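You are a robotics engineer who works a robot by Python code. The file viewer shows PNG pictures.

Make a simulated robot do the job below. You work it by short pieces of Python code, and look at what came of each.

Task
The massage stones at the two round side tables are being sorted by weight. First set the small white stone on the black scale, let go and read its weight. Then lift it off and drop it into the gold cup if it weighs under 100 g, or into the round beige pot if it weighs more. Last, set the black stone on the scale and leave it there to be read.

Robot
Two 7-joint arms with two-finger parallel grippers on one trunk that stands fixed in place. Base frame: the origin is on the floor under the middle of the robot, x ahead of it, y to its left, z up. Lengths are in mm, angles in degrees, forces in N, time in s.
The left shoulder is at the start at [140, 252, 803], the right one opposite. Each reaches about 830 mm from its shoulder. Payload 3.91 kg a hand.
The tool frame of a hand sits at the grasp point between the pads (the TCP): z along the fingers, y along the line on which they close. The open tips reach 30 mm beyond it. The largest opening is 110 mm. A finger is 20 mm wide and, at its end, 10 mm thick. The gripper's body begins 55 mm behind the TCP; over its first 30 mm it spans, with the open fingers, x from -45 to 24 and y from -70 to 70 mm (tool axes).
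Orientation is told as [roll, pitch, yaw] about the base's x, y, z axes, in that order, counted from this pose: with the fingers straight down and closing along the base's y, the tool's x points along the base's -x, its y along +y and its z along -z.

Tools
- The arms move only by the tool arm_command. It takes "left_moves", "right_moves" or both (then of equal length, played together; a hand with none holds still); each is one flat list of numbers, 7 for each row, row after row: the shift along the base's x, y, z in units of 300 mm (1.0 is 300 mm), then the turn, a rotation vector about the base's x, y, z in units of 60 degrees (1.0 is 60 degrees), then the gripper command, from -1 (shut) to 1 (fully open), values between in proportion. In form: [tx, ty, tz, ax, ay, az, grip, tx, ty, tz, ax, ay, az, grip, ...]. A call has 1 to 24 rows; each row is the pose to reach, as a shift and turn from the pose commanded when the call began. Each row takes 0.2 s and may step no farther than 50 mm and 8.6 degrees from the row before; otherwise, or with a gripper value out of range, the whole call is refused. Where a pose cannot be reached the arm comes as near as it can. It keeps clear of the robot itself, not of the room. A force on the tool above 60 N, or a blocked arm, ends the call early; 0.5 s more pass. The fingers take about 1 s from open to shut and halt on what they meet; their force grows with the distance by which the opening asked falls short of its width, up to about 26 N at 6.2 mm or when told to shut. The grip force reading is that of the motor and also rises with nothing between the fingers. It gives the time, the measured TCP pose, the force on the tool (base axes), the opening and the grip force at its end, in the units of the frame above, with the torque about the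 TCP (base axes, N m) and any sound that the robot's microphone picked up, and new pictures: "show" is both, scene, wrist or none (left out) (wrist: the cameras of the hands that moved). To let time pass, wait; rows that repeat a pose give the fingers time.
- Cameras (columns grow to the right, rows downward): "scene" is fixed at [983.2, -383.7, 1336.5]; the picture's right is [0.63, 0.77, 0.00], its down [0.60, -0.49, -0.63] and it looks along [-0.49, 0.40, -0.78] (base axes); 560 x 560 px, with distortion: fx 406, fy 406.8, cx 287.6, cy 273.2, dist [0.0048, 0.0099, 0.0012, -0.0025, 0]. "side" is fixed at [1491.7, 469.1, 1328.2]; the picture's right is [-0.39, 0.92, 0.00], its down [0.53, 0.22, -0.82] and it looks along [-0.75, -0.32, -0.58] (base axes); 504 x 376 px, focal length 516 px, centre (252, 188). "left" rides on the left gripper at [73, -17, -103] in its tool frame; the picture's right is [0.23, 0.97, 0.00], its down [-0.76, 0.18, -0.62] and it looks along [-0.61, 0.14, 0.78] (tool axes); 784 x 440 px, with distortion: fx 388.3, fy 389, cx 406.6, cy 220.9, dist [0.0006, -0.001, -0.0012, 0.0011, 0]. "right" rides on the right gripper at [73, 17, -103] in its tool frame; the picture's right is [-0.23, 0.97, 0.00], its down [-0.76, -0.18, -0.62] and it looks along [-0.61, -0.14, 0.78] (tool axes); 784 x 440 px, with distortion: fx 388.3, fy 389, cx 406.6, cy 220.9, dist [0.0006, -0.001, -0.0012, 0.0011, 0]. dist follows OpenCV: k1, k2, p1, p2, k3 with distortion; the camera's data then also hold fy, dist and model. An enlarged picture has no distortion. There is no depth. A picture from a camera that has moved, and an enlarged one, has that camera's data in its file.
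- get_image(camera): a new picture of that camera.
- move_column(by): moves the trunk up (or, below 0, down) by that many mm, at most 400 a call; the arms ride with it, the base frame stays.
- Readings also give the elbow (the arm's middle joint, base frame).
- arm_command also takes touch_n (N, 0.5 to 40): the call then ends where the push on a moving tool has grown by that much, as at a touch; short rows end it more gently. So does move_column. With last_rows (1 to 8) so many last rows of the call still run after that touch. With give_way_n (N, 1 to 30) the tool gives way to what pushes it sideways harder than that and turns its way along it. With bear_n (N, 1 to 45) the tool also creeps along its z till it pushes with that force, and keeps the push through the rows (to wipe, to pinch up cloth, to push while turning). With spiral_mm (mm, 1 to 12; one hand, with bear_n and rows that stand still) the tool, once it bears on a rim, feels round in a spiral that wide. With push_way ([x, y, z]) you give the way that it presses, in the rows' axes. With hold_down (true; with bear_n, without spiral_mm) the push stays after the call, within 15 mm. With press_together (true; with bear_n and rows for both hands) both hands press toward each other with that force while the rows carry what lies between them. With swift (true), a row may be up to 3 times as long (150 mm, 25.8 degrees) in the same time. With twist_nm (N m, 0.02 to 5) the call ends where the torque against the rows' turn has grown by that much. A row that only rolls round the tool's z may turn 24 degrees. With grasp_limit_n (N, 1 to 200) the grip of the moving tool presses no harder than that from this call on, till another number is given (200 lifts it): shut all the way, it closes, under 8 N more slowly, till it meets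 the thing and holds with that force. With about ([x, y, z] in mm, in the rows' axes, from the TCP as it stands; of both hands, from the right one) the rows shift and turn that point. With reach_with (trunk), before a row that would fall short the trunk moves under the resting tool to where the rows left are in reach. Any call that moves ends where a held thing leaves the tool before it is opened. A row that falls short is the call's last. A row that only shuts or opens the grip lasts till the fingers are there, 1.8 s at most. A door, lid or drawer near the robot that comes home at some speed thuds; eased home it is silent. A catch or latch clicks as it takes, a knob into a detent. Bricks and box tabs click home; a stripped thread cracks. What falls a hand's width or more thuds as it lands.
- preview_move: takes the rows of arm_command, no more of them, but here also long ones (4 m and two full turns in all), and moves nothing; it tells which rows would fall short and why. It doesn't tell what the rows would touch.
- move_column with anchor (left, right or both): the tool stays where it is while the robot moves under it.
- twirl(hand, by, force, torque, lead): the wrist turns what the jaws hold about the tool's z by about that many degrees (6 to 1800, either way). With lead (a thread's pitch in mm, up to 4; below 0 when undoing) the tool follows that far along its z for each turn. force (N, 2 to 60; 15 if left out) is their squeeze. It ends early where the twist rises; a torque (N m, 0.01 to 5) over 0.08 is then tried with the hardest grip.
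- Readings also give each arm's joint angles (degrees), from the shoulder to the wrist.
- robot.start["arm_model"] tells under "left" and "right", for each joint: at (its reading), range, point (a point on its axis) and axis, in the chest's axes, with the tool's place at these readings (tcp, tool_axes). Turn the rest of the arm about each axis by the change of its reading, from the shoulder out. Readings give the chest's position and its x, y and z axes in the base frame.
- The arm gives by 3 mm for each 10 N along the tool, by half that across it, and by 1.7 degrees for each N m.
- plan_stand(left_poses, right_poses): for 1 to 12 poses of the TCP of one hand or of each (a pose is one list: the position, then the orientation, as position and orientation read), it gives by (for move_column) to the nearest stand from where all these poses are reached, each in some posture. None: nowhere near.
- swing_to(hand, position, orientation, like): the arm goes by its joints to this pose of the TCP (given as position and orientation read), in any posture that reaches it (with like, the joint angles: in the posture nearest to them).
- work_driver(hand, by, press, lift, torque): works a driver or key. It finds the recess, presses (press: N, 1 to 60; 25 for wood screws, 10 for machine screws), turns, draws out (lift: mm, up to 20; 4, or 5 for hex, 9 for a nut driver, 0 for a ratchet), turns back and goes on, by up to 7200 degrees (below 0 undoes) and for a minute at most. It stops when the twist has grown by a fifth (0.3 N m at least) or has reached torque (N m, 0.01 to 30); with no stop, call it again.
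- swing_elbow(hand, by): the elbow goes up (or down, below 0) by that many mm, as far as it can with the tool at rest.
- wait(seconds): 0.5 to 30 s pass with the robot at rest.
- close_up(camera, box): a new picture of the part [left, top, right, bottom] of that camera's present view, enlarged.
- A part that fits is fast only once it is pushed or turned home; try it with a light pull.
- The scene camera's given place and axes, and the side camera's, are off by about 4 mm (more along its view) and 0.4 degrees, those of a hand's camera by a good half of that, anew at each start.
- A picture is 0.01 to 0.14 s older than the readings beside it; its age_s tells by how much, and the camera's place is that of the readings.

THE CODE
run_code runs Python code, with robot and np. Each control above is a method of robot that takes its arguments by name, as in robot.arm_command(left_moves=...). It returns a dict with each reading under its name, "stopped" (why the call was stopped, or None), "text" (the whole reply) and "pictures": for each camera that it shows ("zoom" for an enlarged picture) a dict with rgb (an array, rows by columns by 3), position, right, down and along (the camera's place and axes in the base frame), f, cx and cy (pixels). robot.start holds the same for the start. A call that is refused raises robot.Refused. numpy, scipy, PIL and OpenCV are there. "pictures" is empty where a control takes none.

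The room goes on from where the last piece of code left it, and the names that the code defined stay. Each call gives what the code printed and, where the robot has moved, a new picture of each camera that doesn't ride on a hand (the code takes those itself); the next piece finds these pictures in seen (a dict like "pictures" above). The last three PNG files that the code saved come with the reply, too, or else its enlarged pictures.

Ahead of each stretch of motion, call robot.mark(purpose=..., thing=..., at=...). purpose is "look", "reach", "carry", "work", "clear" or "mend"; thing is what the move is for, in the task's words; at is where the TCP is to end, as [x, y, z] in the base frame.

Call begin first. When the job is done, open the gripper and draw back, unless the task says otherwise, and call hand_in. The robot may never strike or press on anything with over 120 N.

Request:
begin()

```text
The code runs in /workdir/runs/start0.
time_s: 0.0
left_position: [515.1, 91.0, 839.1]
left_orientation: [-0.1, -0.1, 0.1]
left_ft_force: [-0.2, -0.3, 0.5]
left_torque: [0.02, 0.03, -0.02]
left_grip_width: 110.1
left_gripper_force: 0.0
left_joint angles: [150.1, 23.3, -67.5, 97.9, -71.9, 115.2, -98.8]
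left_elbow: [444.2, 361.1, 890.5]
right_position: [472.5, -391.2, 859.8]
right_orientation: [0.0, 0.0, 0.0]
right_ft_force: [-0.2, 0.3, -0.3]
right_torque: [0.01, -0.02, -0.02]
right_grip_width: 110.0
right_gripper_force: 0.1
right_joint angles: [35.6, 122.8, 32.5, 105.0, 126.5, -98.1, 30.3]
right_elbow: [200.8, -523.7, 989.3]
trunk travel left (down, up): [-75.0, 439.0]
chest position: [126.2, -0.5, 817.8]
chest axes: [[0.6928, 0.0003, -0.7211], [-0.0004, 1.0, 0.0], [0.7211, 0.0003, 0.6928]]
at 0 s; pictures: scene, side
```

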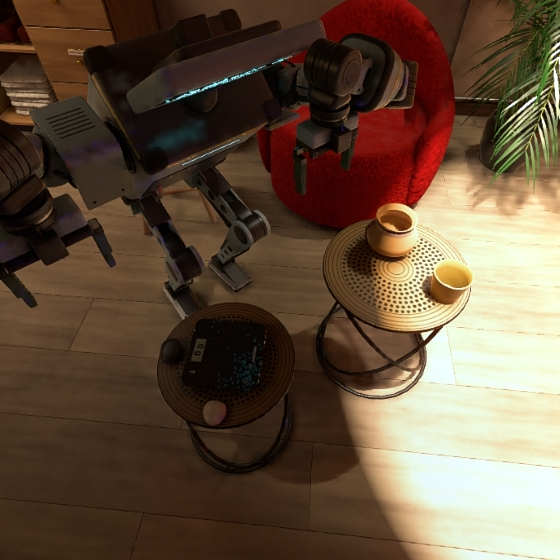

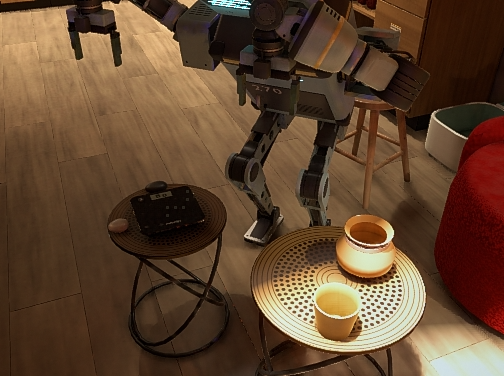

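```python
import numpy as np, cv2
from PIL import Image
print(robot.start.keys())
for k,v in robot.start['pictures'].items():
    print(k,{a:(b if a!='rgb' else b.shape) for a,b in v.items()})
z1=robot.close_up(camera='scene',box=[150,295,300,445])
z2=robot.close_up(camera='side',box=[100,160,235,270])
z3=robot.close_up(camera='scene',box=[320,185,480,345])
for z in (z1,z2,z3):
    print({a:(b if a!='rgb' else b.shape) for a,b in z['pictures']['zoom'].items()})
```

```text
dict_keys(['stopped', 'text', 'time_s', 'left_position', 'left_orientation', 'left_ft_force', 'left_torque', 'left_grip_width', 'left_gripper_force', 'left_joint angles', 'left_elbow', 'right_position', 'right_orientation', 'right_ft_force', 'right_torque', 'right_grip_width', 'right_gripper_force', 'right_joint angles', 'right_elbow', 'trunk travel left (down, up)', 'chest position', 'chest axes', 'pictures', 'arm_model'])
scene {'position': array([ 983.2, -383.7, 1336.5]), 'right': array([0.6338, 0.7735, 0.    ]), 'down': array([ 0.6021, -0.4933, -0.6278]), 'along': array([-0.4856,  0.3979, -0.7784]), 'f': 406.0, 'cx': 287.6, 'cy': 273.2, 'fy': 406.8, 'dist': array([ 0.0048,  0.0099,  0.0012, -0.0025,  0.    ]), 'model': 'radial', 'age_s': 0.038, 'rgb': (560, 560, 3)}
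right {'position': array([ 400.3, -376.4,  964.1]), 'right': array([ 2.277e-01,  9.737e-01, -8.000e-04]), 'down': array([ 0.762 , -0.1776,  0.6228]), 'along': array([ 0.6063, -0.1424, -0.7824]), 'f': 388.3, 'cx': 406.6, 'cy': 220.9, 'fy': 389.0, 'dist': array([ 0.0006, -0.001 , -0.0012,  0.0011,  0.    ]), 'model': 'radial', 'age_s': 0.03, 'rgb': (440, 784, 3)}
left {'position': array([441.4,  74. , 942. ]), 'right': array([-0.2282,  0.9736,  0.    ]), 'down': array([0.7603, 0.1782, 0.6247]), 'along': array([ 0.6083,  0.1425, -0.7808]), 'f': 388.3, 'cx': 406.6, 'cy': 220.9, 'fy': 389.0, 'dist': array([ 0.0006, -0.001 , -0.0012,  0.0011,  0.    ]), 'model': 'radial', 'age_s': 0.049, 'rgb': (440, 784, 3)}
side {'position': array([1491.7,  469.1, 1328.2]), 'right': array([-0.3904,  0.9206,  0.    ]), 'down': array([ 0.5294,  0.2245, -0.8181]), 'along': array([-0.7532, -0.3194, -0.5751]), 'f': 516.5, 'cx': 252.0, 'cy': 188.0, 'age_s': 0.024, 'rgb': (376, 504, 3)}
{'position': array([ 983.2, -383.7, 1336.5]), 'right': array([0.6338, 0.7735, 0.    ]), 'down': array([ 0.6021, -0.4933, -0.6278]), 'along': array([-0.4856,  0.3979, -0.7784]), 'f': 1518.0, 'cx': 512.8, 'cy': -80.3, 'age_s': 0.038, 'rgb': (560, 560, 3)}
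{'position': array([1491.7,  469.1, 1328.2]), 'right': array([-0.3904,  0.9206,  0.    ]), 'down': array([ 0.5294,  0.2245, -0.8181]), 'along': array([-0.7532, -0.3194, -0.5751]), 'f': 1765.6, 'cx': 540.8, 'cy': 95.7, 'age_s': 0.024, 'rgb': (376, 504, 3)}
{'position': array([ 983.2, -383.7, 1336.5]), 'right': array([0.6338, 0.7735, 0.    ]), 'down': array([ 0.6021, -0.4933, -0.6278]), 'along': array([-0.4856,  0.3979, -0.7784]), 'f': 1417.2, 'cx': -113.3, 'cy': 309.0, 'age_s': 0.038, 'rgb': (560, 560, 3)}
at 0 s; pictures: 002_zoom.png, 003_zoom.png, 004_zoom.png
```

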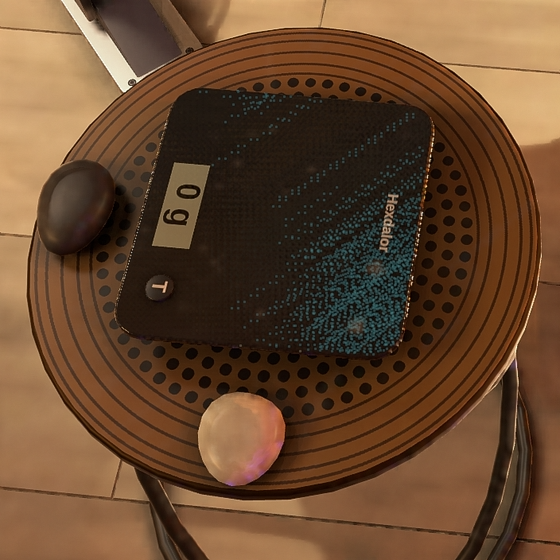

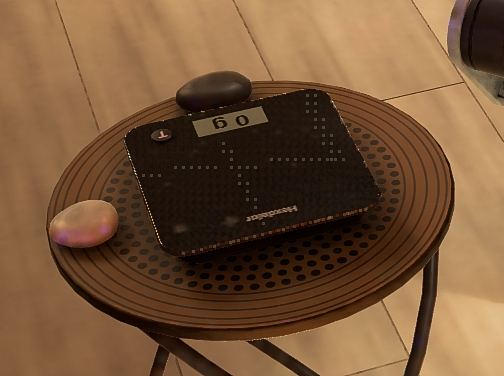

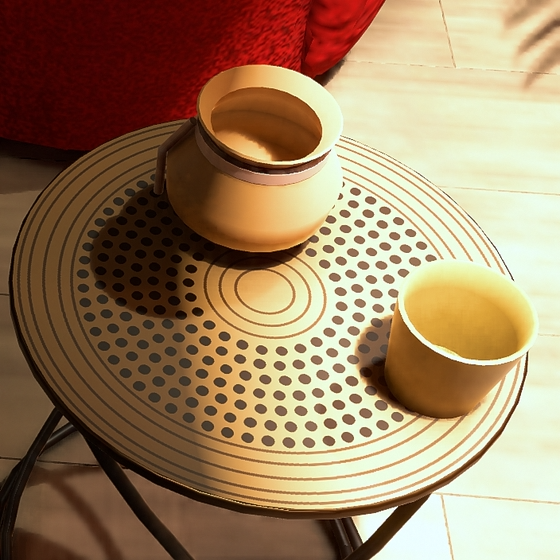

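```python
def ray(p,u,v):
    f=p['f'];fy=p.get('fy',f)
    if 'dist' in p and p['dist'] is not None and np.any(p['dist']):
        K=np.array([[f,0,p['cx']],[0,fy,p['cy']],[0,0,1.]])
        x,y=cv2.undistortPoints(np.array([[[u,v]]],float),K,np.array(p['dist'],float))[0,0]
    else:
        x=(u-p['cx'])/f;y=(v-p['cy'])/fy
    d=np.array(p['right'])*x+np.array(p['down'])*y+np.array(p['along'])
    return np.array(p['position'],float),d/np.linalg.norm(d)
def tri(*rs):
    A=np.zeros((3,3));b=np.zeros(3)
    for o,d in rs:
        M=np.eye(3)-np.outer(d,d);A+=M;b+=M@o
    X=np.linalg.solve(A,b)
    return X,[float(np.linalg.norm(np.cross(X-o,d))) for o,d in rs]
def onz(p,u,v,z):
    o,d=ray(p,u,v);return o+d*(z-o[2])/d[2]
def proj(p,X):
    X=np.atleast_2d(X)-np.array(p['position'])
    c=np.stack([X@p['right'],X@p['down'],X@p['along']],1)
    f=p['f'];fy=p.get('fy',f)
    K=np.array([[f,0,p['cx']],[0,fy,p['cy']],[0,0,1.]])
    d=np.array(p.get('dist',np.zeros(5)),float)
    return cv2.projectPoints(c.reshape(-1,1,3),np.zeros(3),np.zeros(3),K,d)[0].reshape(-1,2)
np.set_printoptions(precision=1,suppress=True)
A=z1['pictures']['zoom'];B=z2['pictures']['zoom'];C=z3['pictures']['zoom']
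for n,a,b in [('white',(241,438),(84,224)),('black',(77,207),(214,91)),('T',(159,288),(161,134)),
              ('dispTL',(174,163),(261,106)),('dispTR',(209,165),(268,121)),('dispBL',(153,246),(192,121)),('dispBR',(190,250),(198,137)),('logo',(388,223),(272,214))]:
    print(n,tri(ray(A,*a),ray(B,*b)))
z4=robot.close_up(camera='side',box=[280,200,420,350]);D=z4['pictures']['zoom']
print({a:(b if a!='rgb' else b.shape) for a,b in D.items()})
Image.fromarray(D['rgb']).save('d.png')
for h in ('left','right'):
    r=robot.get_image(camera=h);Image.fromarray(r['pictures'][h]['rgb']).save(h+'.png')
    globals()['P0'+h]=r['pictures'][h]
print(robot.start['arm_model'])
```

```text
white (array([ 621.6, -299.7,  427.1]), [1.224432002788951, 1.224432002789053])
black (array([ 422.8, -299.9,  429.8]), [0.8611402390898839, 0.8611402390900142])
T (array([ 518.5, -290.1,  450.2]), [0.7204334435758589, 0.7204334435759104])
dispTL (array([ 446.4, -235.7,  447.3]), [0.13554794958428668, 0.13554794958420868])
dispTR (array([ 463. , -218.8,  447.6]), [0.25397547784947805, 0.2539754778494073])
dispBL (array([ 490. , -277.8,  448.2]), [0.6332441004156161, 0.6332441004154992])
dispBR (array([ 507.5, -261. ,  448.1]), [0.5783771942345652, 0.5783771942346384])
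logo (array([ 572.7, -151.8,  448.4]), [0.3721229343712442, 0.37212293437116706])
{'position': array([1491.7,  469.1, 1328.2]), 'right': array([-0.4,  0.9,  0. ]), 'down': array([ 0.5,  0.2, -0.8]), 'along': array([-0.8, -0.3, -0.6]), 'f': 1294.8, 'cx': 6.3, 'cy': -30.1, 'age_s': 0.024, 'rgb': (376, 504, 3)}
{'left': {'at': [150.06, 23.32, -67.47, 97.88, -71.92, 115.16, -98.78], 'range': [[-66.0, 170.0], [-23.0, 147.0], [-147.0, 147.0], [2.0, 144.0], [-164.0, 164.0], [-115.0, 115.0], [-172.0, 172.0]], 'point': [[20.0, 182.0, 0.0], [20.0, 252.0, 0.0], [65.8, 291.5, 79.4], [168.0, 358.3, 280.1], [160.3, 278.7, 344.6], [116.3, 91.8, 426.9], [156.0, 91.8, 388.9]], 'axis': [[0.0, -1.0, 0.0], [-0.8665, 0.0, 0.4991], [-0.4583, -0.3959, -0.7957], [0.8761, -0.3518, -0.3296], [0.2109, 0.8944, -0.3943], [0.684, 0.1532, 0.7132], [-0.7217, -0.0001, 0.6922]], 'slides': [False, False, False, False, False, False, False], 'tcp': [253.4, 91.8, 295.4], 'tool_axes': [[-0.6922, -0.0006, -0.7217], [-0.0004, 1.0, -0.0004], [0.7217, 0.0001, -0.6922]]}, 'right': {'at': [35.56, 122.81, 32.54, 105.01, 126.55, -98.14, 30.26], 'range': [[-66.0, 170.0], [-23.0, 147.0], [-147.0, 147.0], [2.0, 144.0], [-164.0, 164.0], [-115.0, 115.0], [-172.0, 172.0]], 'point': [[20.0, -182.0, 0.0], [20.0, -252.0, 0.0], [-11.5, -335.9, 44.0], [-72.2, -523.0, 172.4], [-29.9, -496.0, 262.1], [72.5, -391.7, 411.4], [112.2, -391.7, 373.3]], 'axis': [[0.0, -1.0, 0.0], [-0.8135, 0.0, -0.5816], [-0.3152, -0.8404, 0.4408], [-0.8496, 0.4569, 0.2636], [0.4901, 0.4992, 0.7146], [0.3493, -0.8636, 0.3636], [0.7212, 0.0, -0.6927]], 'slides': [False, False, False, False, False, False, False], 'tcp': [209.5, -391.7, 279.8], 'tool_axes': [[-0.6927, -0.0004, -0.7212], [-0.0003, 1.0, -0.0002], [0.7212, 0.0, -0.6927]]}}
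at 0 s; pictures: d.png, left.png, right.png
```

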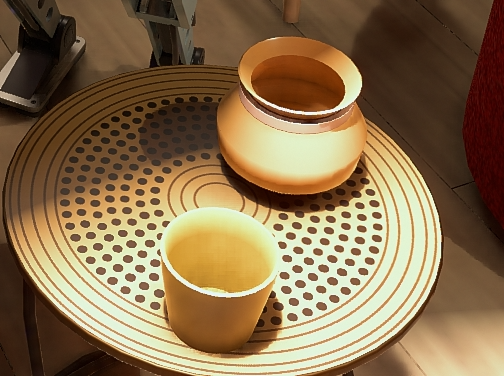

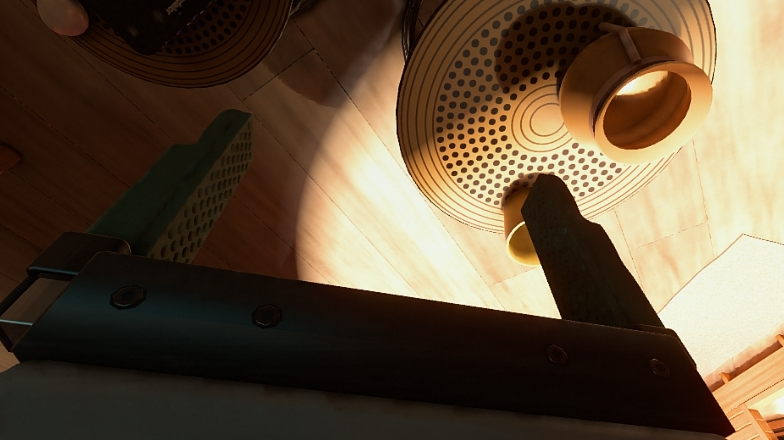

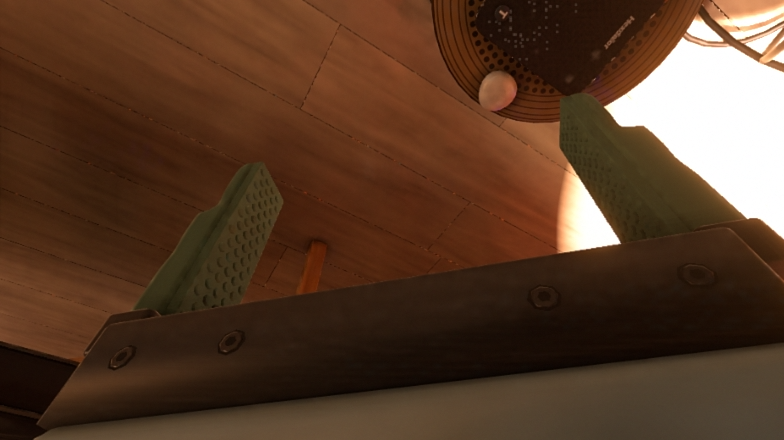

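```python
def Z(cam,box,name=None):
    p=robot.close_up(camera=cam,box=box)['pictures']['zoom']
    if name: Image.fromarray(p['rgb']).save(name)
    return p
W1=Z('scene',[190,388,240,438]);W2=Z('side',[96,208,144,244]);W3=Z('right',[455,65,545,116])
K1=Z('scene',[146,326,196,376]);K2=Z('side',[132,168,180,204]);W4=Z('left',[10,0,110,56])
def grid(ps,name,g=0.75):
    ims=[(255*(p['rgb']/255.)**g).astype(np.uint8) for p in ps]
    H=max(i.shape[0] for i in ims)
    out=np.concatenate([np.pad(i,((0,H-i.shape[0]),(0,0),(0,0))) for i in ims],1)
    Image.fromarray(out).save(name);print([i.shape for i in ims])
grid([W1,W2],'w.png');grid([W3,W4],'w2.png');grid([K1,K2],'k.png',0.55)
```

```text
[(560, 560, 3), (376, 504, 3)]
[(443, 784, 3), (443, 784, 3)]
[(560, 560, 3), (376, 504, 3)]
at 0 s; pictures: w.png, w2.png, k.png
```

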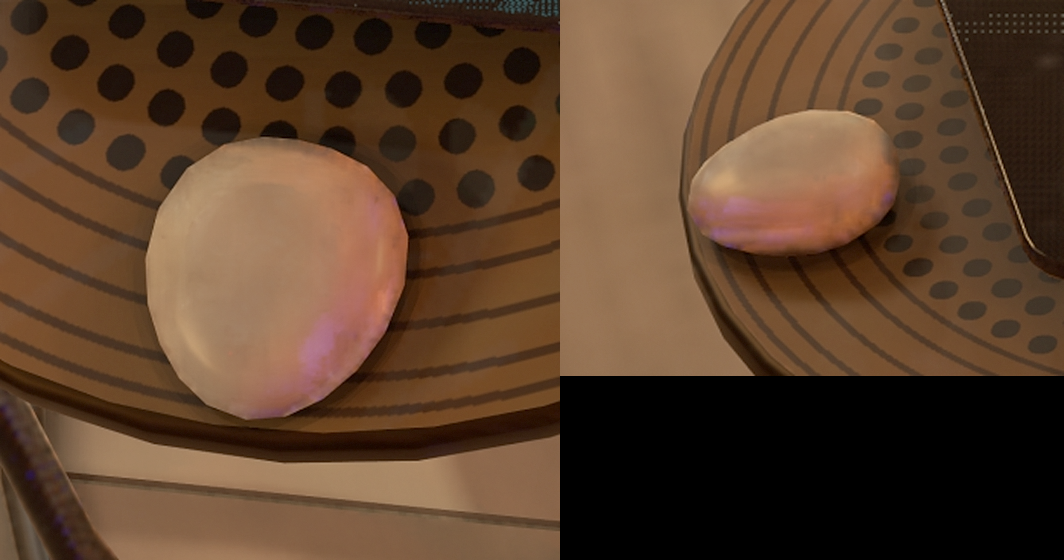

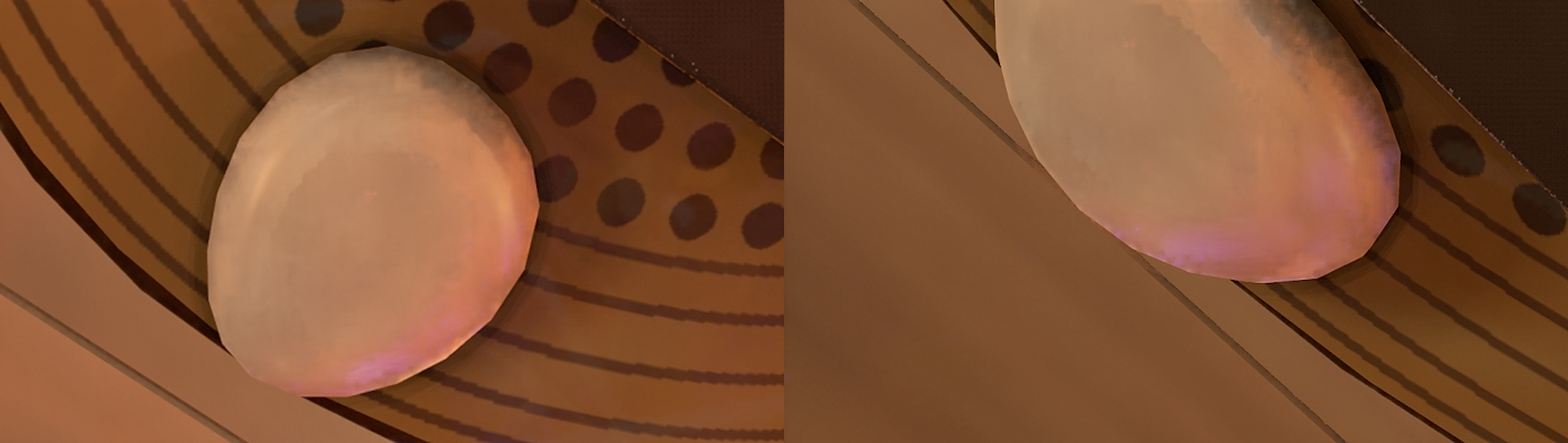

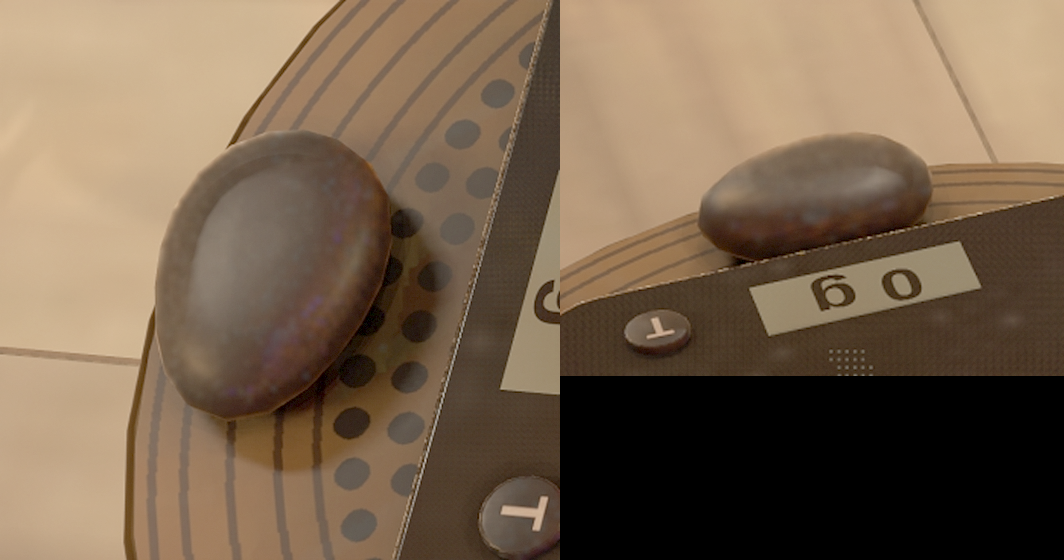

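```python
from scipy.optimize import least_squares
from scipy.spatial.transform import Rotation as R
def fit_ell(obs,x0):
    def res(x):
        c=x[:3];ax=x[3:6];Rm=R.from_euler('z',x[6],degrees=True).as_matrix();out=[]
        for p,pts in obs:
            for u,v in pts:
                o,d=ray(p,u,v);o2=(Rm.T@(o-c))/ax;d2=(Rm.T@d)/ax;d2/=np.linalg.norm(d2)
                out.append((np.linalg.norm(np.cross(o2,d2))-1)*25)
        return out
    s=least_squares(res,x0);return s.x,np.std(s.fun)
w1=[(147,265),(160,205),(190,167),(230,141),(275,137),(330,147),(370,170),(400,212),(408,245),(402,290),(370,350),(330,392),(290,414),(255,419),(210,403),(180,370),(155,320)]
w2=[(u-560,v) for u,v in [(688,203),(700,168),(730,140),(770,120),(815,110),(860,114),(885,135),(899,175),(893,205),(870,230),(830,250),(780,256),(730,249),(700,230)]]
w3=[(208,260),(217,190),(243,130),(280,88),(330,57),(385,46),(440,59),(490,95),(528,152),(539,205),(525,275),(490,325),(445,361),(395,385),(350,396),(295,395),(250,376),(220,342)]
print('white',fit_ell([(W1,w1),(W2,w2),(W3,w3)],[621,-300,427,30,25,15,-40]))
print('white scene/side',fit_ell([(W1,w1),(W2,w2)],[621,-300,427,30,25,15,-40]))
k1=[(155,295),(162,235),(185,185),(220,152),(265,131),(305,131),(345,146),(378,180),(391,220),(387,275),(360,330),(320,378),(275,410),(230,419),(190,403),(165,365)]
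k2=[(u-560,v) for u,v in [(698,213),(708,188),(745,160),(790,142),(850,132),(890,139),(920,157),(933,190),(927,212),(715,246),(740,258)]]
print('black',fit_ell([(K1,k1),(K2,k2)],[423,-300,430,35,25,15,-40]))
def fit_circ(obs,x0):
    def res(x):
        return [np.linalg.norm(onz(p,u,v,x[2])[:2]-x[:2])-x[3] for p,pts in obs for u,v in pts]
    s=least_squares(res,x0);return s.x,np.std(s.fun)
print('cup',fit_circ([(C,[(398,297),(412,272),(450,259),(490,267),(525,293),(538,325),(525,353),(490,364),(445,356),(410,330)]),(D,[(160,250),(175,220),(215,207),(255,219),(280,255),(266,285),(225,298),(180,283)])],[750,280,600,45]))
print('pot outer',fit_circ([(C,[(196,105),(210,78),(255,65),(305,76),(335,102),(343,125),(325,155),(280,166),(230,155),(203,130)]),(D,[(238,68),(252,45),(290,37),(335,48),(360,75),(356,100),(315,116),(270,108),(245,90)])],[550,280,620,55]))
print('pot inner',fit_circ([(C,[(211,115),(225,94),(260,87),(300,100),(321,130)]),(D,[(251,78),(265,61),(295,55),(330,67),(345,90)])],[550,280,600,40]))
print('table1',fit_circ([(A,[(280,29),(400,48),(480,105),(530,185),(541,260),(28,270),(60,165),(130,82),(200,45),(270,487),(150,464),(60,380)]),(B,[(48,220),(75,160),(130,113),(280,81),(370,96),(430,135),(454,190),(380,297),(250,327),(130,312)])],[530,-200,415,165]))
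print('table2',fit_circ([(C,[(12,280),(30,210),(90,150),(170,122),(400,163),(470,215),(300,510),(160,480),(60,400),(450,472)]),(D,[(4,200),(30,130),(100,80),(180,66),(410,160),(441,240),(400,335),(40,285)])],[620,220,500,200]))
print('t2 ctr',tri(ray(C,265,293),ray(D,219,201)))
# scale corners (extrapolated)
for uv in [(176,86),(437,104),(402,360),(112,333)]: print('scale',onz(A,*uv,448))
for uv in [(122,125),(327,85),(387,203),(168,259)]: print('scaleB',onz(B,*uv,448))
print('T right cam',tri(ray(A,159,288),ray(B,161,134),ray(P0right,503,13)), onz(P0right,503,13,450))
```

```text
white (array([ 621. , -299.1,  427. ,   28.2,   26.1,   11.8,  -24.2]), np.float64(0.882630499109936))
white scene/side (array([ 621. , -299.4,  426.9,   28.2,   26. ,   12. ,  -24.3]), np.float64(0.9392950545471587))
black (array([ 420.1, -300.6,  427.1,   34.9,   25.7,   13.3,  -41.3]), np.float64(0.6052300012120047))
cup (array([754.4, 345.7, 540.3,  48.7]), np.float64(1.4021526367623154))
pot outer (array([545.8, 360.7, 570.6,  56.8]), np.float64(2.302609506676558))
pot inner (array([545. , 360.9, 558.9,  43.1]), np.float64(2.35037992614051))
table1 (array([ 520.5, -201.9,  415.8,  167.2]), np.float64(2.5567576442662565))
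table2 (array([612. , 314.9, 452.5, 203.1]), np.float64(2.48304690207108))
t2 ctr (array([613.9, 313.9, 453.4]), [0.759322068414559, 0.7593220684145672])
scale [ 395.6 -203.1  448. ]
scale [521.4 -72.4 448. ]
scale [ 652.8 -200.2  448. ]
scale [ 525.5 -328.1  448. ]
scaleB [ 517.1 -329.4  448. ]
scaleB [ 396.9 -198.2  448. ]
scaleB [523.9 -74.6 448. ]
scaleB [ 650.7 -197.7  448. ]
T right cam (array([ 518.8, -289. ,  450.9]), [1.5893136797196539, 0.33011667988010773, 1.6245614935373274]) [ 518.6 -287.3  450. ]
at 0 s; pictures: none, as the robot has not moved
```

```python
def planw(pts):
    out=[]
    for a in range(0,180,10):
        d=np.array([np.cos(np.radians(a)),np.sin(np.radians(a))]);n=np.array([-d[1],d[0]])
        s=pts@d;out.append((a,round(s.max()-s.min(),1),round((pts[s.argmax()]-pts[s.argmin()])@n,1)))
    return out
pw3=np.array([onz(W3,u,v,427)[:2] for u,v in w3]);pw1=np.array([onz(W1,u,v,427)[:2] for u,v in w1])
print(pw3.tolist().__len__(),planw(pw3));print(planw(pw1))
img=np.full((600,600,3),255,np.uint8)
for pts,c in((pw3,(255,0,0)),(pw1,(0,0,255))):
    q=np.stack([(pts[:,0]-621)*8+300,300-(pts[:,1]+299)*8],1).astype(np.int32);cv2.polylines(img,[q],True,c,2)
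Image.fromarray(img).save('plan.png')
print(robot.plan_stand(right_poses=[[621,-299,448,0,0,-42],[530,-194,482,0,0,-42],[420,-300,448,0,0,-42]],left_poses=[[530,-194,482,0,0,-42],[754,346,560,0,0,0],[545,361,580,0,0,0]])['text'])
def rowto(p0,p1,dyaw,g=1): return list((np.array(p1)-p0)/300)+[0,0,dyaw/60,g]
p0=np.array(robot.start['right_position'])
print(robot.preview_move(right_moves=rowto(p0,[621,-299,530],-42)+rowto(p0,[621,-299,448],-42)+rowto(p0,[621,-299,520],-42)+rowto(p0,[530,-194,482],-42)+rowto(p0,[420,-300,600],-42)+rowto(p0,[420,-300,448],-42))['text'])
p0=np.array(robot.start['left_position'])
print(robot.preview_move(left_moves=rowto(p0,[530,-194,560],-42)+rowto(p0,[530,-194,482],-42)+rowto(p0,[530,-194,560],-42)+rowto(p0,[754,346,640],0)+rowto(p0,[754,346,540],0)+rowto(p0,[545,361,680],0)+rowto(p0,[545,361,570],0))['text'])
F1=Z('scene',[285,130,365,210]);F2=Z('side',[55,0,135,72])
grid([F1,F2],'f.png',0.55)
```

```text
18 [(0, np.float64(56.0), np.float64(-1.9)), (10, np.float64(55.9), np.float64(-4.3)), (20, np.float64(55.0), np.float64(-5.3)), (30, np.float64(54.7), np.float64(-6.3)), (40, np.float64(54.3), np.float64(1.2)), (50, np.float64(53.8), np.float64(1.1)), (60, np.float64(53.2), np.float64(1.7)), (70, np.float64(52.7), np.float64(-7.6)), (80, np.float64(52.3), np.float64(6.1)), (90, np.float64(52.5), np.float64(-3.1)), (100, np.float64(53.6), np.float64(10.8)), (110, np.float64(54.7), np.float64(1.3)), (120, np.float64(54.7), np.float64(3.4)), (130, np.float64(55.7), np.float64(1.9)), (140, np.float64(56.2), np.float64(2.4)), (150, np.float64(56.6), np.float64(1.1)), (160, np.float64(56.9), np.float64(0.2)), (170, np.float64(56.7), np.float64(-0.5))]
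[(0, np.float64(56.4), np.float64(-3.1)), (10, np.float64(55.0), np.float64(-12.8)), (20, np.float64(54.2), np.float64(-2.0)), (30, np.float64(53.6), np.float64(1.7)), (40, np.float64(53.1), np.float64(-7.6)), (50, np.float64(52.1), np.float64(4.7)), (60, np.float64(52.1), np.float64(-4.4)), (70, np.float64(51.5), np.float64(5.2)), (80, np.float64(51.6), np.float64(-3.8)), (90, np.float64(51.8), np.float64(10.0)), (100, np.float64(53.2), np.float64(10.2)), (110, np.float64(54.2), np.float64(0.8)), (120, np.float64(55.0), np.float64(1.2)), (130, np.float64(55.7), np.float64(1.3)), (140, np.float64(57.1), np.float64(3.1)), (150, np.float64(57.5), np.float64(9.2)), (160, np.float64(58.2), np.float64(-0.9)), (170, np.float64(57.2), np.float64(-11.0))]
by: None
every row is in reach
left hand would fall short: row 1, 2, 3 (row 1: the arm would meet the robot's body; short by 62.0 mm and 6.0 degrees; another posture of the arm reaches the last pose; with reach_with the robot looks for a place from which the rows are in reach)
[(560, 560, 3), (376, 504, 3)]
at 0 s; pictures: scene, side, plan.png, f.png
```

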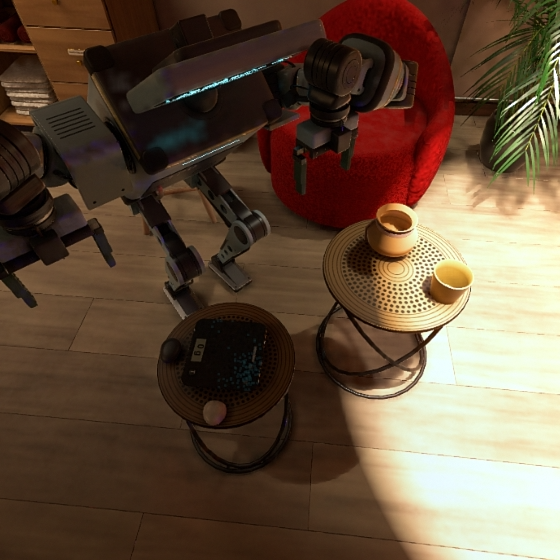

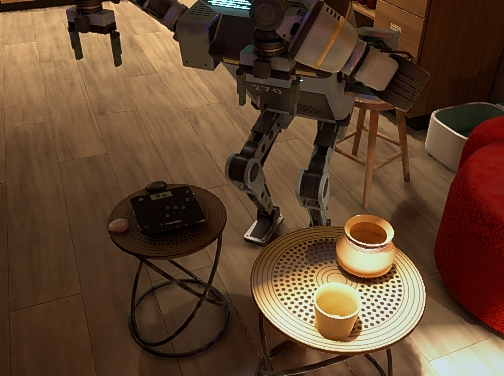

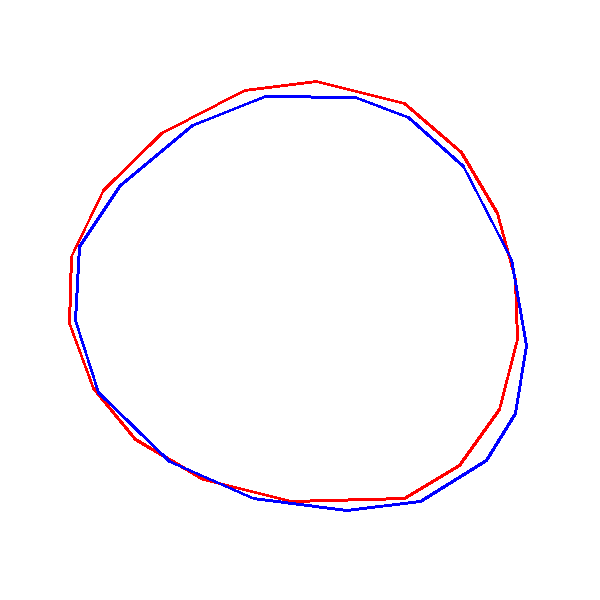

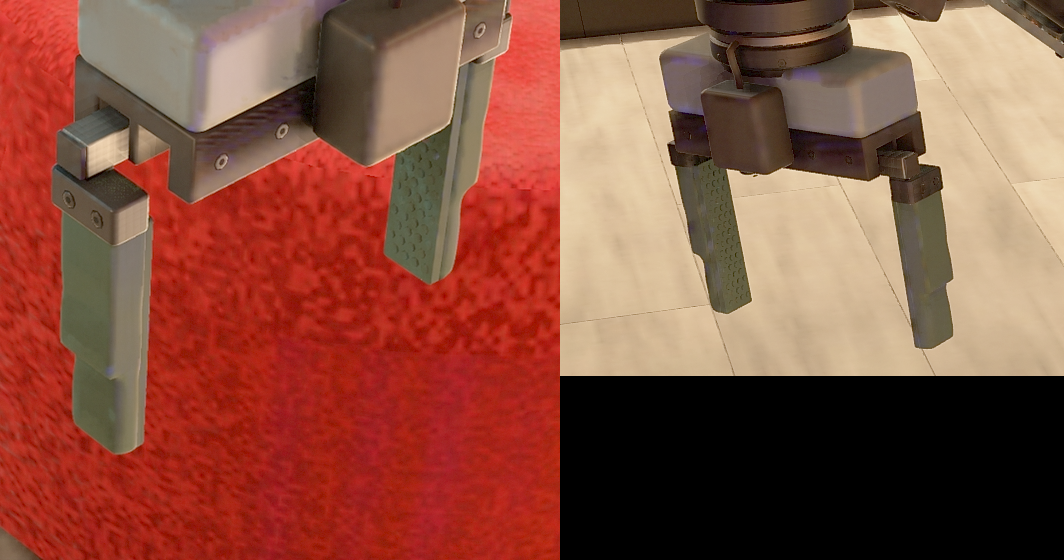

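```python
def rv(Rm): return list(Rm.as_rotvec(degrees=True)/60)
def E(r,p,y): return R.from_euler('xyz',[r,p,y],degrees=True)
def prow(p0,R0,p1,R1,g=1): return list((np.array(p1,float)-p0)/300)+rv(R1*R0.inv())+[g]
pl=np.array(robot.start['left_position']);pr=np.array(robot.start['right_position'])
I=E(0,0,0)
for yaw in (-90,-60,-30,0,30):
    for roll in (0,-15,-30):
        Rm=E(roll,0,0)*E(0,0,yaw)
        t=robot.preview_move(left_moves=prow(pl,I,[530,-190,560],Rm)+prow(pl,I,[530,-190,482],Rm))['text']
        print(yaw,roll,t[:260])
for nm,kw in [('L scale',dict(left_poses=[[530,-194,482,0,0,-42]])),('L cup',dict(left_poses=[[754,346,560,0,0,0]])),('L pot',dict(left_poses=[[545,361,580,0,0,0]])),
  ('R cup',dict(right_poses=[[754,346,580,0,0,30]])),('R pot',dict(right_poses=[[545,361,600,0,0,45]])),
  ('R all',dict(right_poses=[[621,-299,448,0,0,-42],[530,-194,482,0,0,-42],[420,-300,448,0,0,-42]])),
  ('L all',dict(left_poses=[[530,-194,482,0,0,-42],[754,346,560,0,0,0],[545,361,580,0,0,0]]))]:
    print(nm,robot.plan_stand(**kw)['text'])
```

```text
-90 0 left hand would fall short: row 1, 2 (row 1: joint 7 at its end (1 is at the shoulder); short by 64.0 mm and 14.0 degrees; no clear posture reaches the last pose from here; it does with the tool turned by [-11.0, -11.0, 0.0] degrees about the base axes; with r
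-90 -15 left hand would fall short: row 1, 2 (row 1: joint 7 at its end (1 is at the shoulder); short by 49.0 mm and 11.0 degrees; another posture of the arm reaches the last pose; with reach_with the robot looks for a place from which the rows are in reach)
-90 -30 left hand would fall short: row 1, 2 (row 1: joint 7 at its end (1 is at the shoulder); short by 44.0 mm and 11.0 degrees; another posture of the arm reaches the last pose; with reach_with the robot looks for a place from which the rows are in reach)
-60 0 left hand would fall short: row 1, 2 (row 1: the arm would meet the robot's body; short by 62.0 mm and 10.0 degrees; no clear posture reaches the last pose from here; it does with the tool turned by [-13.0, -8.0, 0.0] degrees about the base axes; with reach_wi
-60 -15 every row is in reach
-60 -30 every row is in reach
-30 0 left hand would fall short: row 1, 2 (row 1: the arm would meet the robot's body; short by 60.0 mm and 5.0 degrees; no clear posture reaches the last pose from here; it does with the tool turned by [-13.0, 7.0, 0.0] degrees about the base axes; with reach_with
-30 -15 every row is in reach
-30 -30 every row is in reach
0 0 left hand would fall short: row 1, 2 (row 1: the arm would meet the robot's body; short by 62.0 mm and 0.0 degrees; no clear posture reaches the last pose from here; it does with the tool turned by [-15.0, 0.0, 0.0] degrees about the base axes; with reach_with
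0 -15 every row is in reach
0 -30 every row is in reach
30 0 left hand would fall short: row 1, 2 (row 1: the arm would meet the robot's body; short by 62.0 mm and 5.0 degrees; no clear posture reaches the last pose from here; it does with the tool turned by [-13.0, -8.0, 0.0] degrees about the base axes; with reach_wit
30 -15 every row is in reach
30 -30 every row is in reach
L scale by: None
L cup by: None
L pot by: 0.0
R cup by: None
R pot by: None
R all by: 0.0
L all by: None
at 0 s; pictures: scene, side
```

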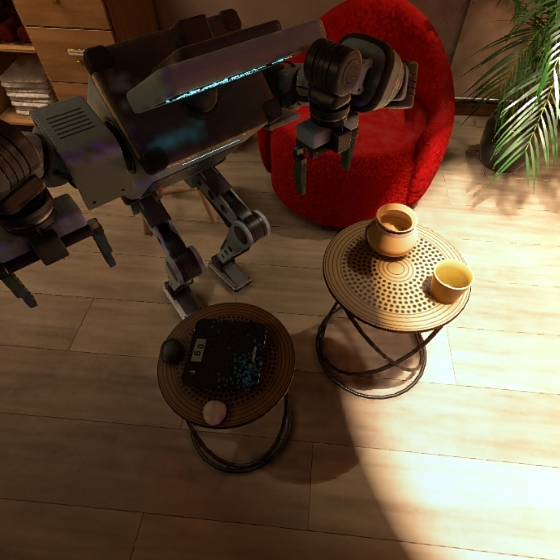

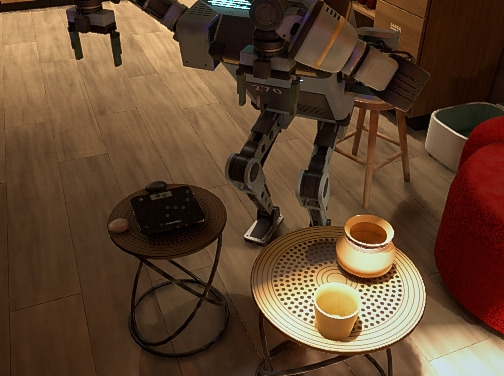

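```python
for yaw in (-60,-50,-40,-30):
    for pit in (-15,-20,-25):
        Rm=E(0,pit,yaw)
        t=robot.preview_move(left_moves=prow(pl,I,[530,-170,560],Rm)+prow(pl,I,[532,-190,476],Rm)+prow(pl,I,[535,-170,570],Rm)+prow(pl,I,[650,100,650],E(0,-15,-20))+prow(pl,I,[750,346,620],E(0,-10,0))+prow(pl,I,[750,346,530],E(0,-10,0)))['text']
        print(yaw,pit,t[:200], robot.plan_stand(left_poses=[[532,-190,476,0,pit,yaw]])['text'])
for pit in (0,-5,-10,-15):
    print(pit,robot.plan_stand(left_poses=[[750,346,530,0,pit,0]])['text'],robot.plan_stand(left_poses=[[750,346,620,0,pit,0]])['text'])
```

```text
-60 -15 every row is in reach by: 0.0
-60 -20 every row is in reach by: 0.0
-60 -25 every row is in reach by: 0.0
-50 -15 every row is in reach by: 0.0
-50 -20 every row is in reach by: 0.0
-50 -25 every row is in reach by: 0.0
-40 -15 every row is in reach by: 0.0
-40 -20 every row is in reach by: 0.0
-40 -25 every row is in reach by: 0.0
-30 -15 every row is in reach by: 0.0
-30 -20 every row is in reach by: 0.0
-30 -25 every row is in reach by: 0.0
0 by: None by: None
-5 by: 0.0 by: 0.0
-10 by: 0.0 by: 0.0
-15 by: 0.0 by: 0.0
at 0 s; pictures: scene, side
```

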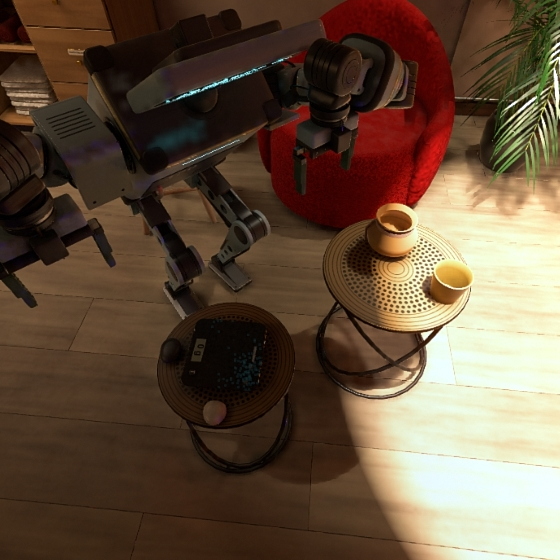

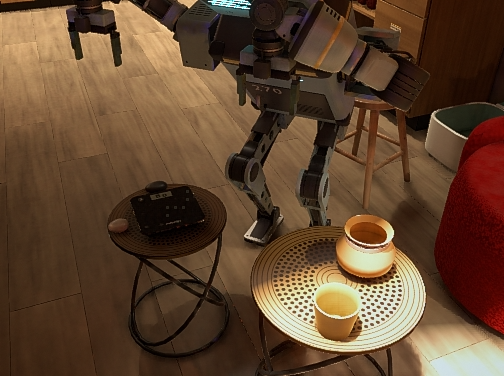

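```python
from scipy.interpolate import PchipInterpolator
cmd={'left':[pl.copy(),E(*robot.start['left_orientation']),110.],'right':[pr.copy(),E(*robot.start['right_orientation']),110.]}
def path(hand,wps,step=42.,astep=7.,n=None,nmin=2):
    p0,R0,w0=cmd[hand]
    Q=[np.r_[0,0,0,0,0,0,w0]]
    for p,Rm,w in wps: Q.append(np.r_[np.array(p,float)-p0,(Rm*R0.inv()).as_rotvec(degrees=True),w])
    Q=np.array(Q);d=np.diff(Q,axis=0)
    s=np.r_[0,np.cumsum(np.maximum(np.maximum(np.linalg.norm(d[:,:3],axis=1)/step,np.linalg.norm(d[:,3:6],axis=1)/astep),1e-3))]
    f=PchipInterpolator(s,Q,axis=0)
    N=n or max(nmin,int(np.ceil(s[-1])))
    while True:
        t=np.linspace(0,1,N+1);e=0.45*t+0.55*(3*t**2-2*t**3)
        X=f(e*s[-1]);dd=np.diff(X,axis=0)
        if n or (np.linalg.norm(dd[:,:3],axis=1).max()<=min(step*1.15,49) and np.linalg.norm(dd[:,3:6],axis=1).max()<=min(astep*1.15,8.4)):break
        N+=1
    X=X[1:]
    rows=np.c_[X[:,:3]/300,X[:,3:6]/60,np.clip(X[:,6]/55-1,-1,1)]
    return rows
def brief(r,hands=('left','right')):
    print('t',r['time_s'],'stopped:',r['stopped'])
    for h in hands: print(h,r[h+'_position'],r[h+'_orientation'],'F',r[h+'_ft_force'],'w',r[h+'_grip_width'],'gf',r[h+'_gripper_force'],'elbow',r[h+'_elbow'])
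    for l in r['text'].split('\n'):
        if 'sound' in l or 'short' in l or 'heard' in l: print(l)
def go(hand,wps,step=42.,astep=7.,n=None,nmin=2,**kw):
    rows=path(hand,wps,step,astep,n,nmin)
    r=robot.arm_command(**{hand+'_moves':rows.ravel().tolist()},**kw)
    if r['stopped']: cmd[hand]=[np.array(r[hand+'_position'],float),E(*r[hand+'_orientation']),wps[-1][2]]
    else: cmd[hand]=[np.array(wps[-1][0],float),wps[-1][1],wps[-1][2]]
    print(len(rows),'rows');brief(r,(hand,));return r
def shot(cam,name=None,g=0.7):
    p=robot.get_image(camera=cam)['pictures'][cam]
    if name: Image.fromarray((255*(p['rgb']/255.)**g).astype(np.uint8)).save(name)
    return p
RW=E(0,0,-38)
wps=[([600,-312,610],E(0,0,-33),86),([621,-299,500],RW,80)]
print(robot.preview_move(right_moves=path('right',wps).ravel().tolist())['text'])
robot.mark(purpose='reach',thing='small white stone',at=[621,-299,448])
r=go('right',wps)
H1=shot('right','h.png')
print({a:b for a,b in H1.items() if a!='rgb'})
```

```text
every row is in reach
11 rows
t 2.7 stopped: None
right [620.2, -298.6, 500.7] [0.0, 0.2, -38.1] F [0.1, 0.8, 0.0] w 79.9 gf 0.0 elbow [405.6, -452.9, 846.5]
{'position': array([ 574. , -242.2,  603. ]), 'right': array([ 0.8,  0.6, -0. ]), 'down': array([ 0.5, -0.6,  0.6]), 'along': array([ 0.4, -0.5, -0.8]), 'f': 388.3, 'cx': 406.6, 'cy': 220.9, 'fy': 389.0, 'dist': array([ 0., -0., -0.,  0.,  0.]), 'model': 'radial', 'age_s': 0.018}
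at 3 s; pictures: scene, side, h.png
```

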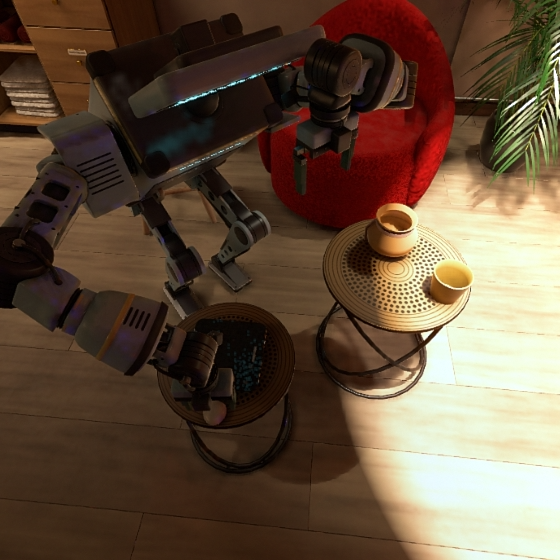

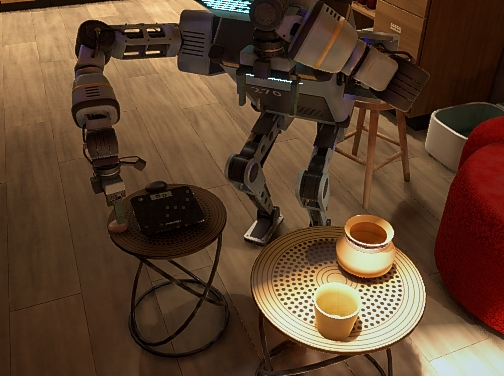

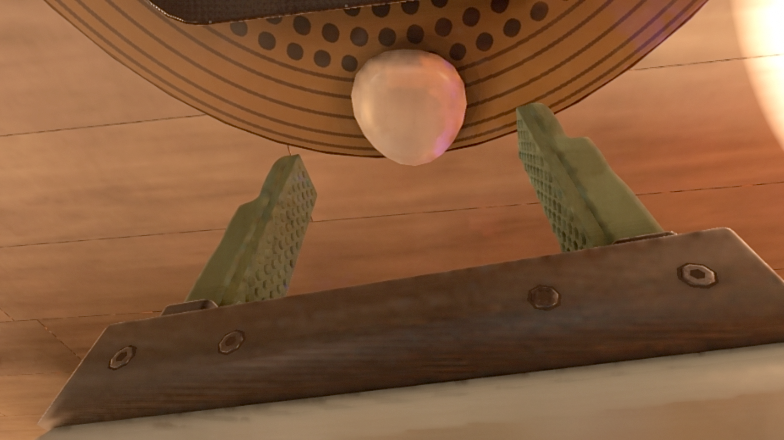

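```python
h1=[(351,98),(356,74),(370,58),(392,50),(418,49),(440,56),(456,70),(465,88),(466,108),(461,128),(448,148),(432,161),(414,166),(394,161),(374,146),(358,123)]
print(fit_ell([(H1,h1),(W3,w3)],[621,-300,427,30,25,15,-40]))
print(fit_ell([(H1,h1),(W1,w1),(W2,w2),(W3,w3)],[621,-300,427,30,25,15,-40]))
print(fit_ell([(H1,h1),(W1,w1),(W2,w2)],[621,-300,427,30,25,15,-40]))
T0=np.diag([-1.,1,-1])
def tool(r,h): return np.array(r[h+'_position']),E(*r[h+'_orientation']).as_matrix()@T0
p,M=tool(r,'right')
for y in (-40,40):
    for x in (-10,10): print(x,y,proj(H1,p+M@[x,y,30]))
q=np.array([onz(H1,u,v,427) for u,v in h1]);qt=(q-p)@M
print(qt.min(0),qt.max(0),qt[qt[:,1].argmin()],qt[qt[:,1].argmax()])
print('table',fit_circ([(H1,[(42,0),(100,53),(200,114),(300,148),(380,157),(470,146),(580,100),(650,52),(705,0)]),(A,[(280,29),(400,48),(480,105),(530,185),(541,260),(28,270),(60,165),(130,82),(200,45),(270,487),(150,464),(60,380)]),(B,[(48,220),(75,160),(130,113),(280,81),(370,96),(430,135),(454,190),(380,297),(250,327),(130,312)])],[530,-200,415,165]))
Hz=Z('right',[220,0,600,214],'hz.png')
```

```text
(array([ 620.8, -298.5,  426.6,   28.5,   26.4,   10.5,  -25.3]), np.float64(0.7385835032481264))
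(array([ 620.8, -298.9,  426.8,   28.4,   26.2,   11.5,  -24.6]), np.float64(0.9047773417959226))
(array([ 620.7, -299.1,  426.7,   28.5,   26.2,   11.5,  -24.5]), np.float64(0.9680338537652246))
-10 -40 [[320.1 195.6]]
10 -40 [[301.2 153.6]]
-10 40 [[516.3 156.9]]
10 40 [[513.3 107.9]]
[-30.3 -25.3  73.6] [27.4 27.2 73.8] [ -1.1 -25.3  73.7] [ 4.1 27.2 73.7]
table (array([ 522.1, -202. ,  417.3,  167.2]), np.float64(2.3185283963725976))
at 3 s; pictures: hz.png
```

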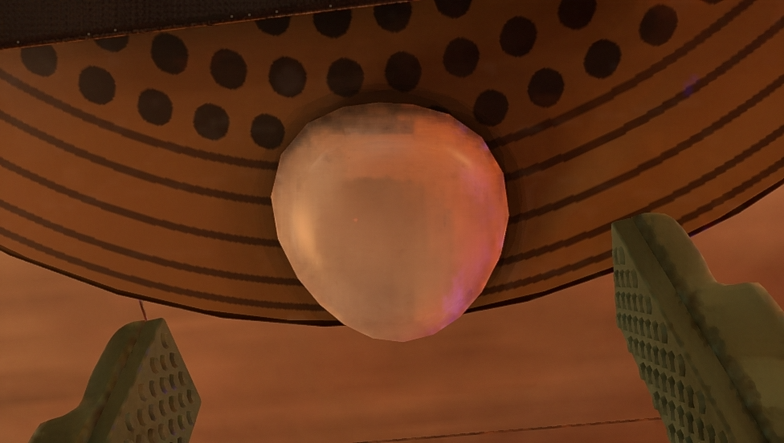

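```python
r=go('right',[([621,-298.8,448.5],RW,74)],step=18)
def grip(hand,w,**kw):
    r=robot.arm_command(**{hand+'_moves':[0,0,0,0,0,0,float(np.clip(w/55-1,-1,1))]},**kw);cmd[hand][2]=w;brief(r,(hand,));return r
if not r['stopped'] and abs(r['right_ft_force'][2])<3:
    r=grip('right',0)
H2=shot('right','h.png')
```

```text
4 rows
t 4.4 stopped: None
right [622.8, -299.8, 449.9] [0.0, 0.1, -38.1] F [-0.5, -0.7, 2.1] w 73.9 gf 0.0 elbow [413.2, -449.3, 810.5]
t 5.4 stopped: None
right [622.9, -299.6, 449.9] [0.0, 0.1, -38.1] F [0.7, 0.2, 2.9] w 49.1 gf 25.0 elbow [415.1, -450.0, 807.6]
at 5 s; pictures: scene, side, h.png
```

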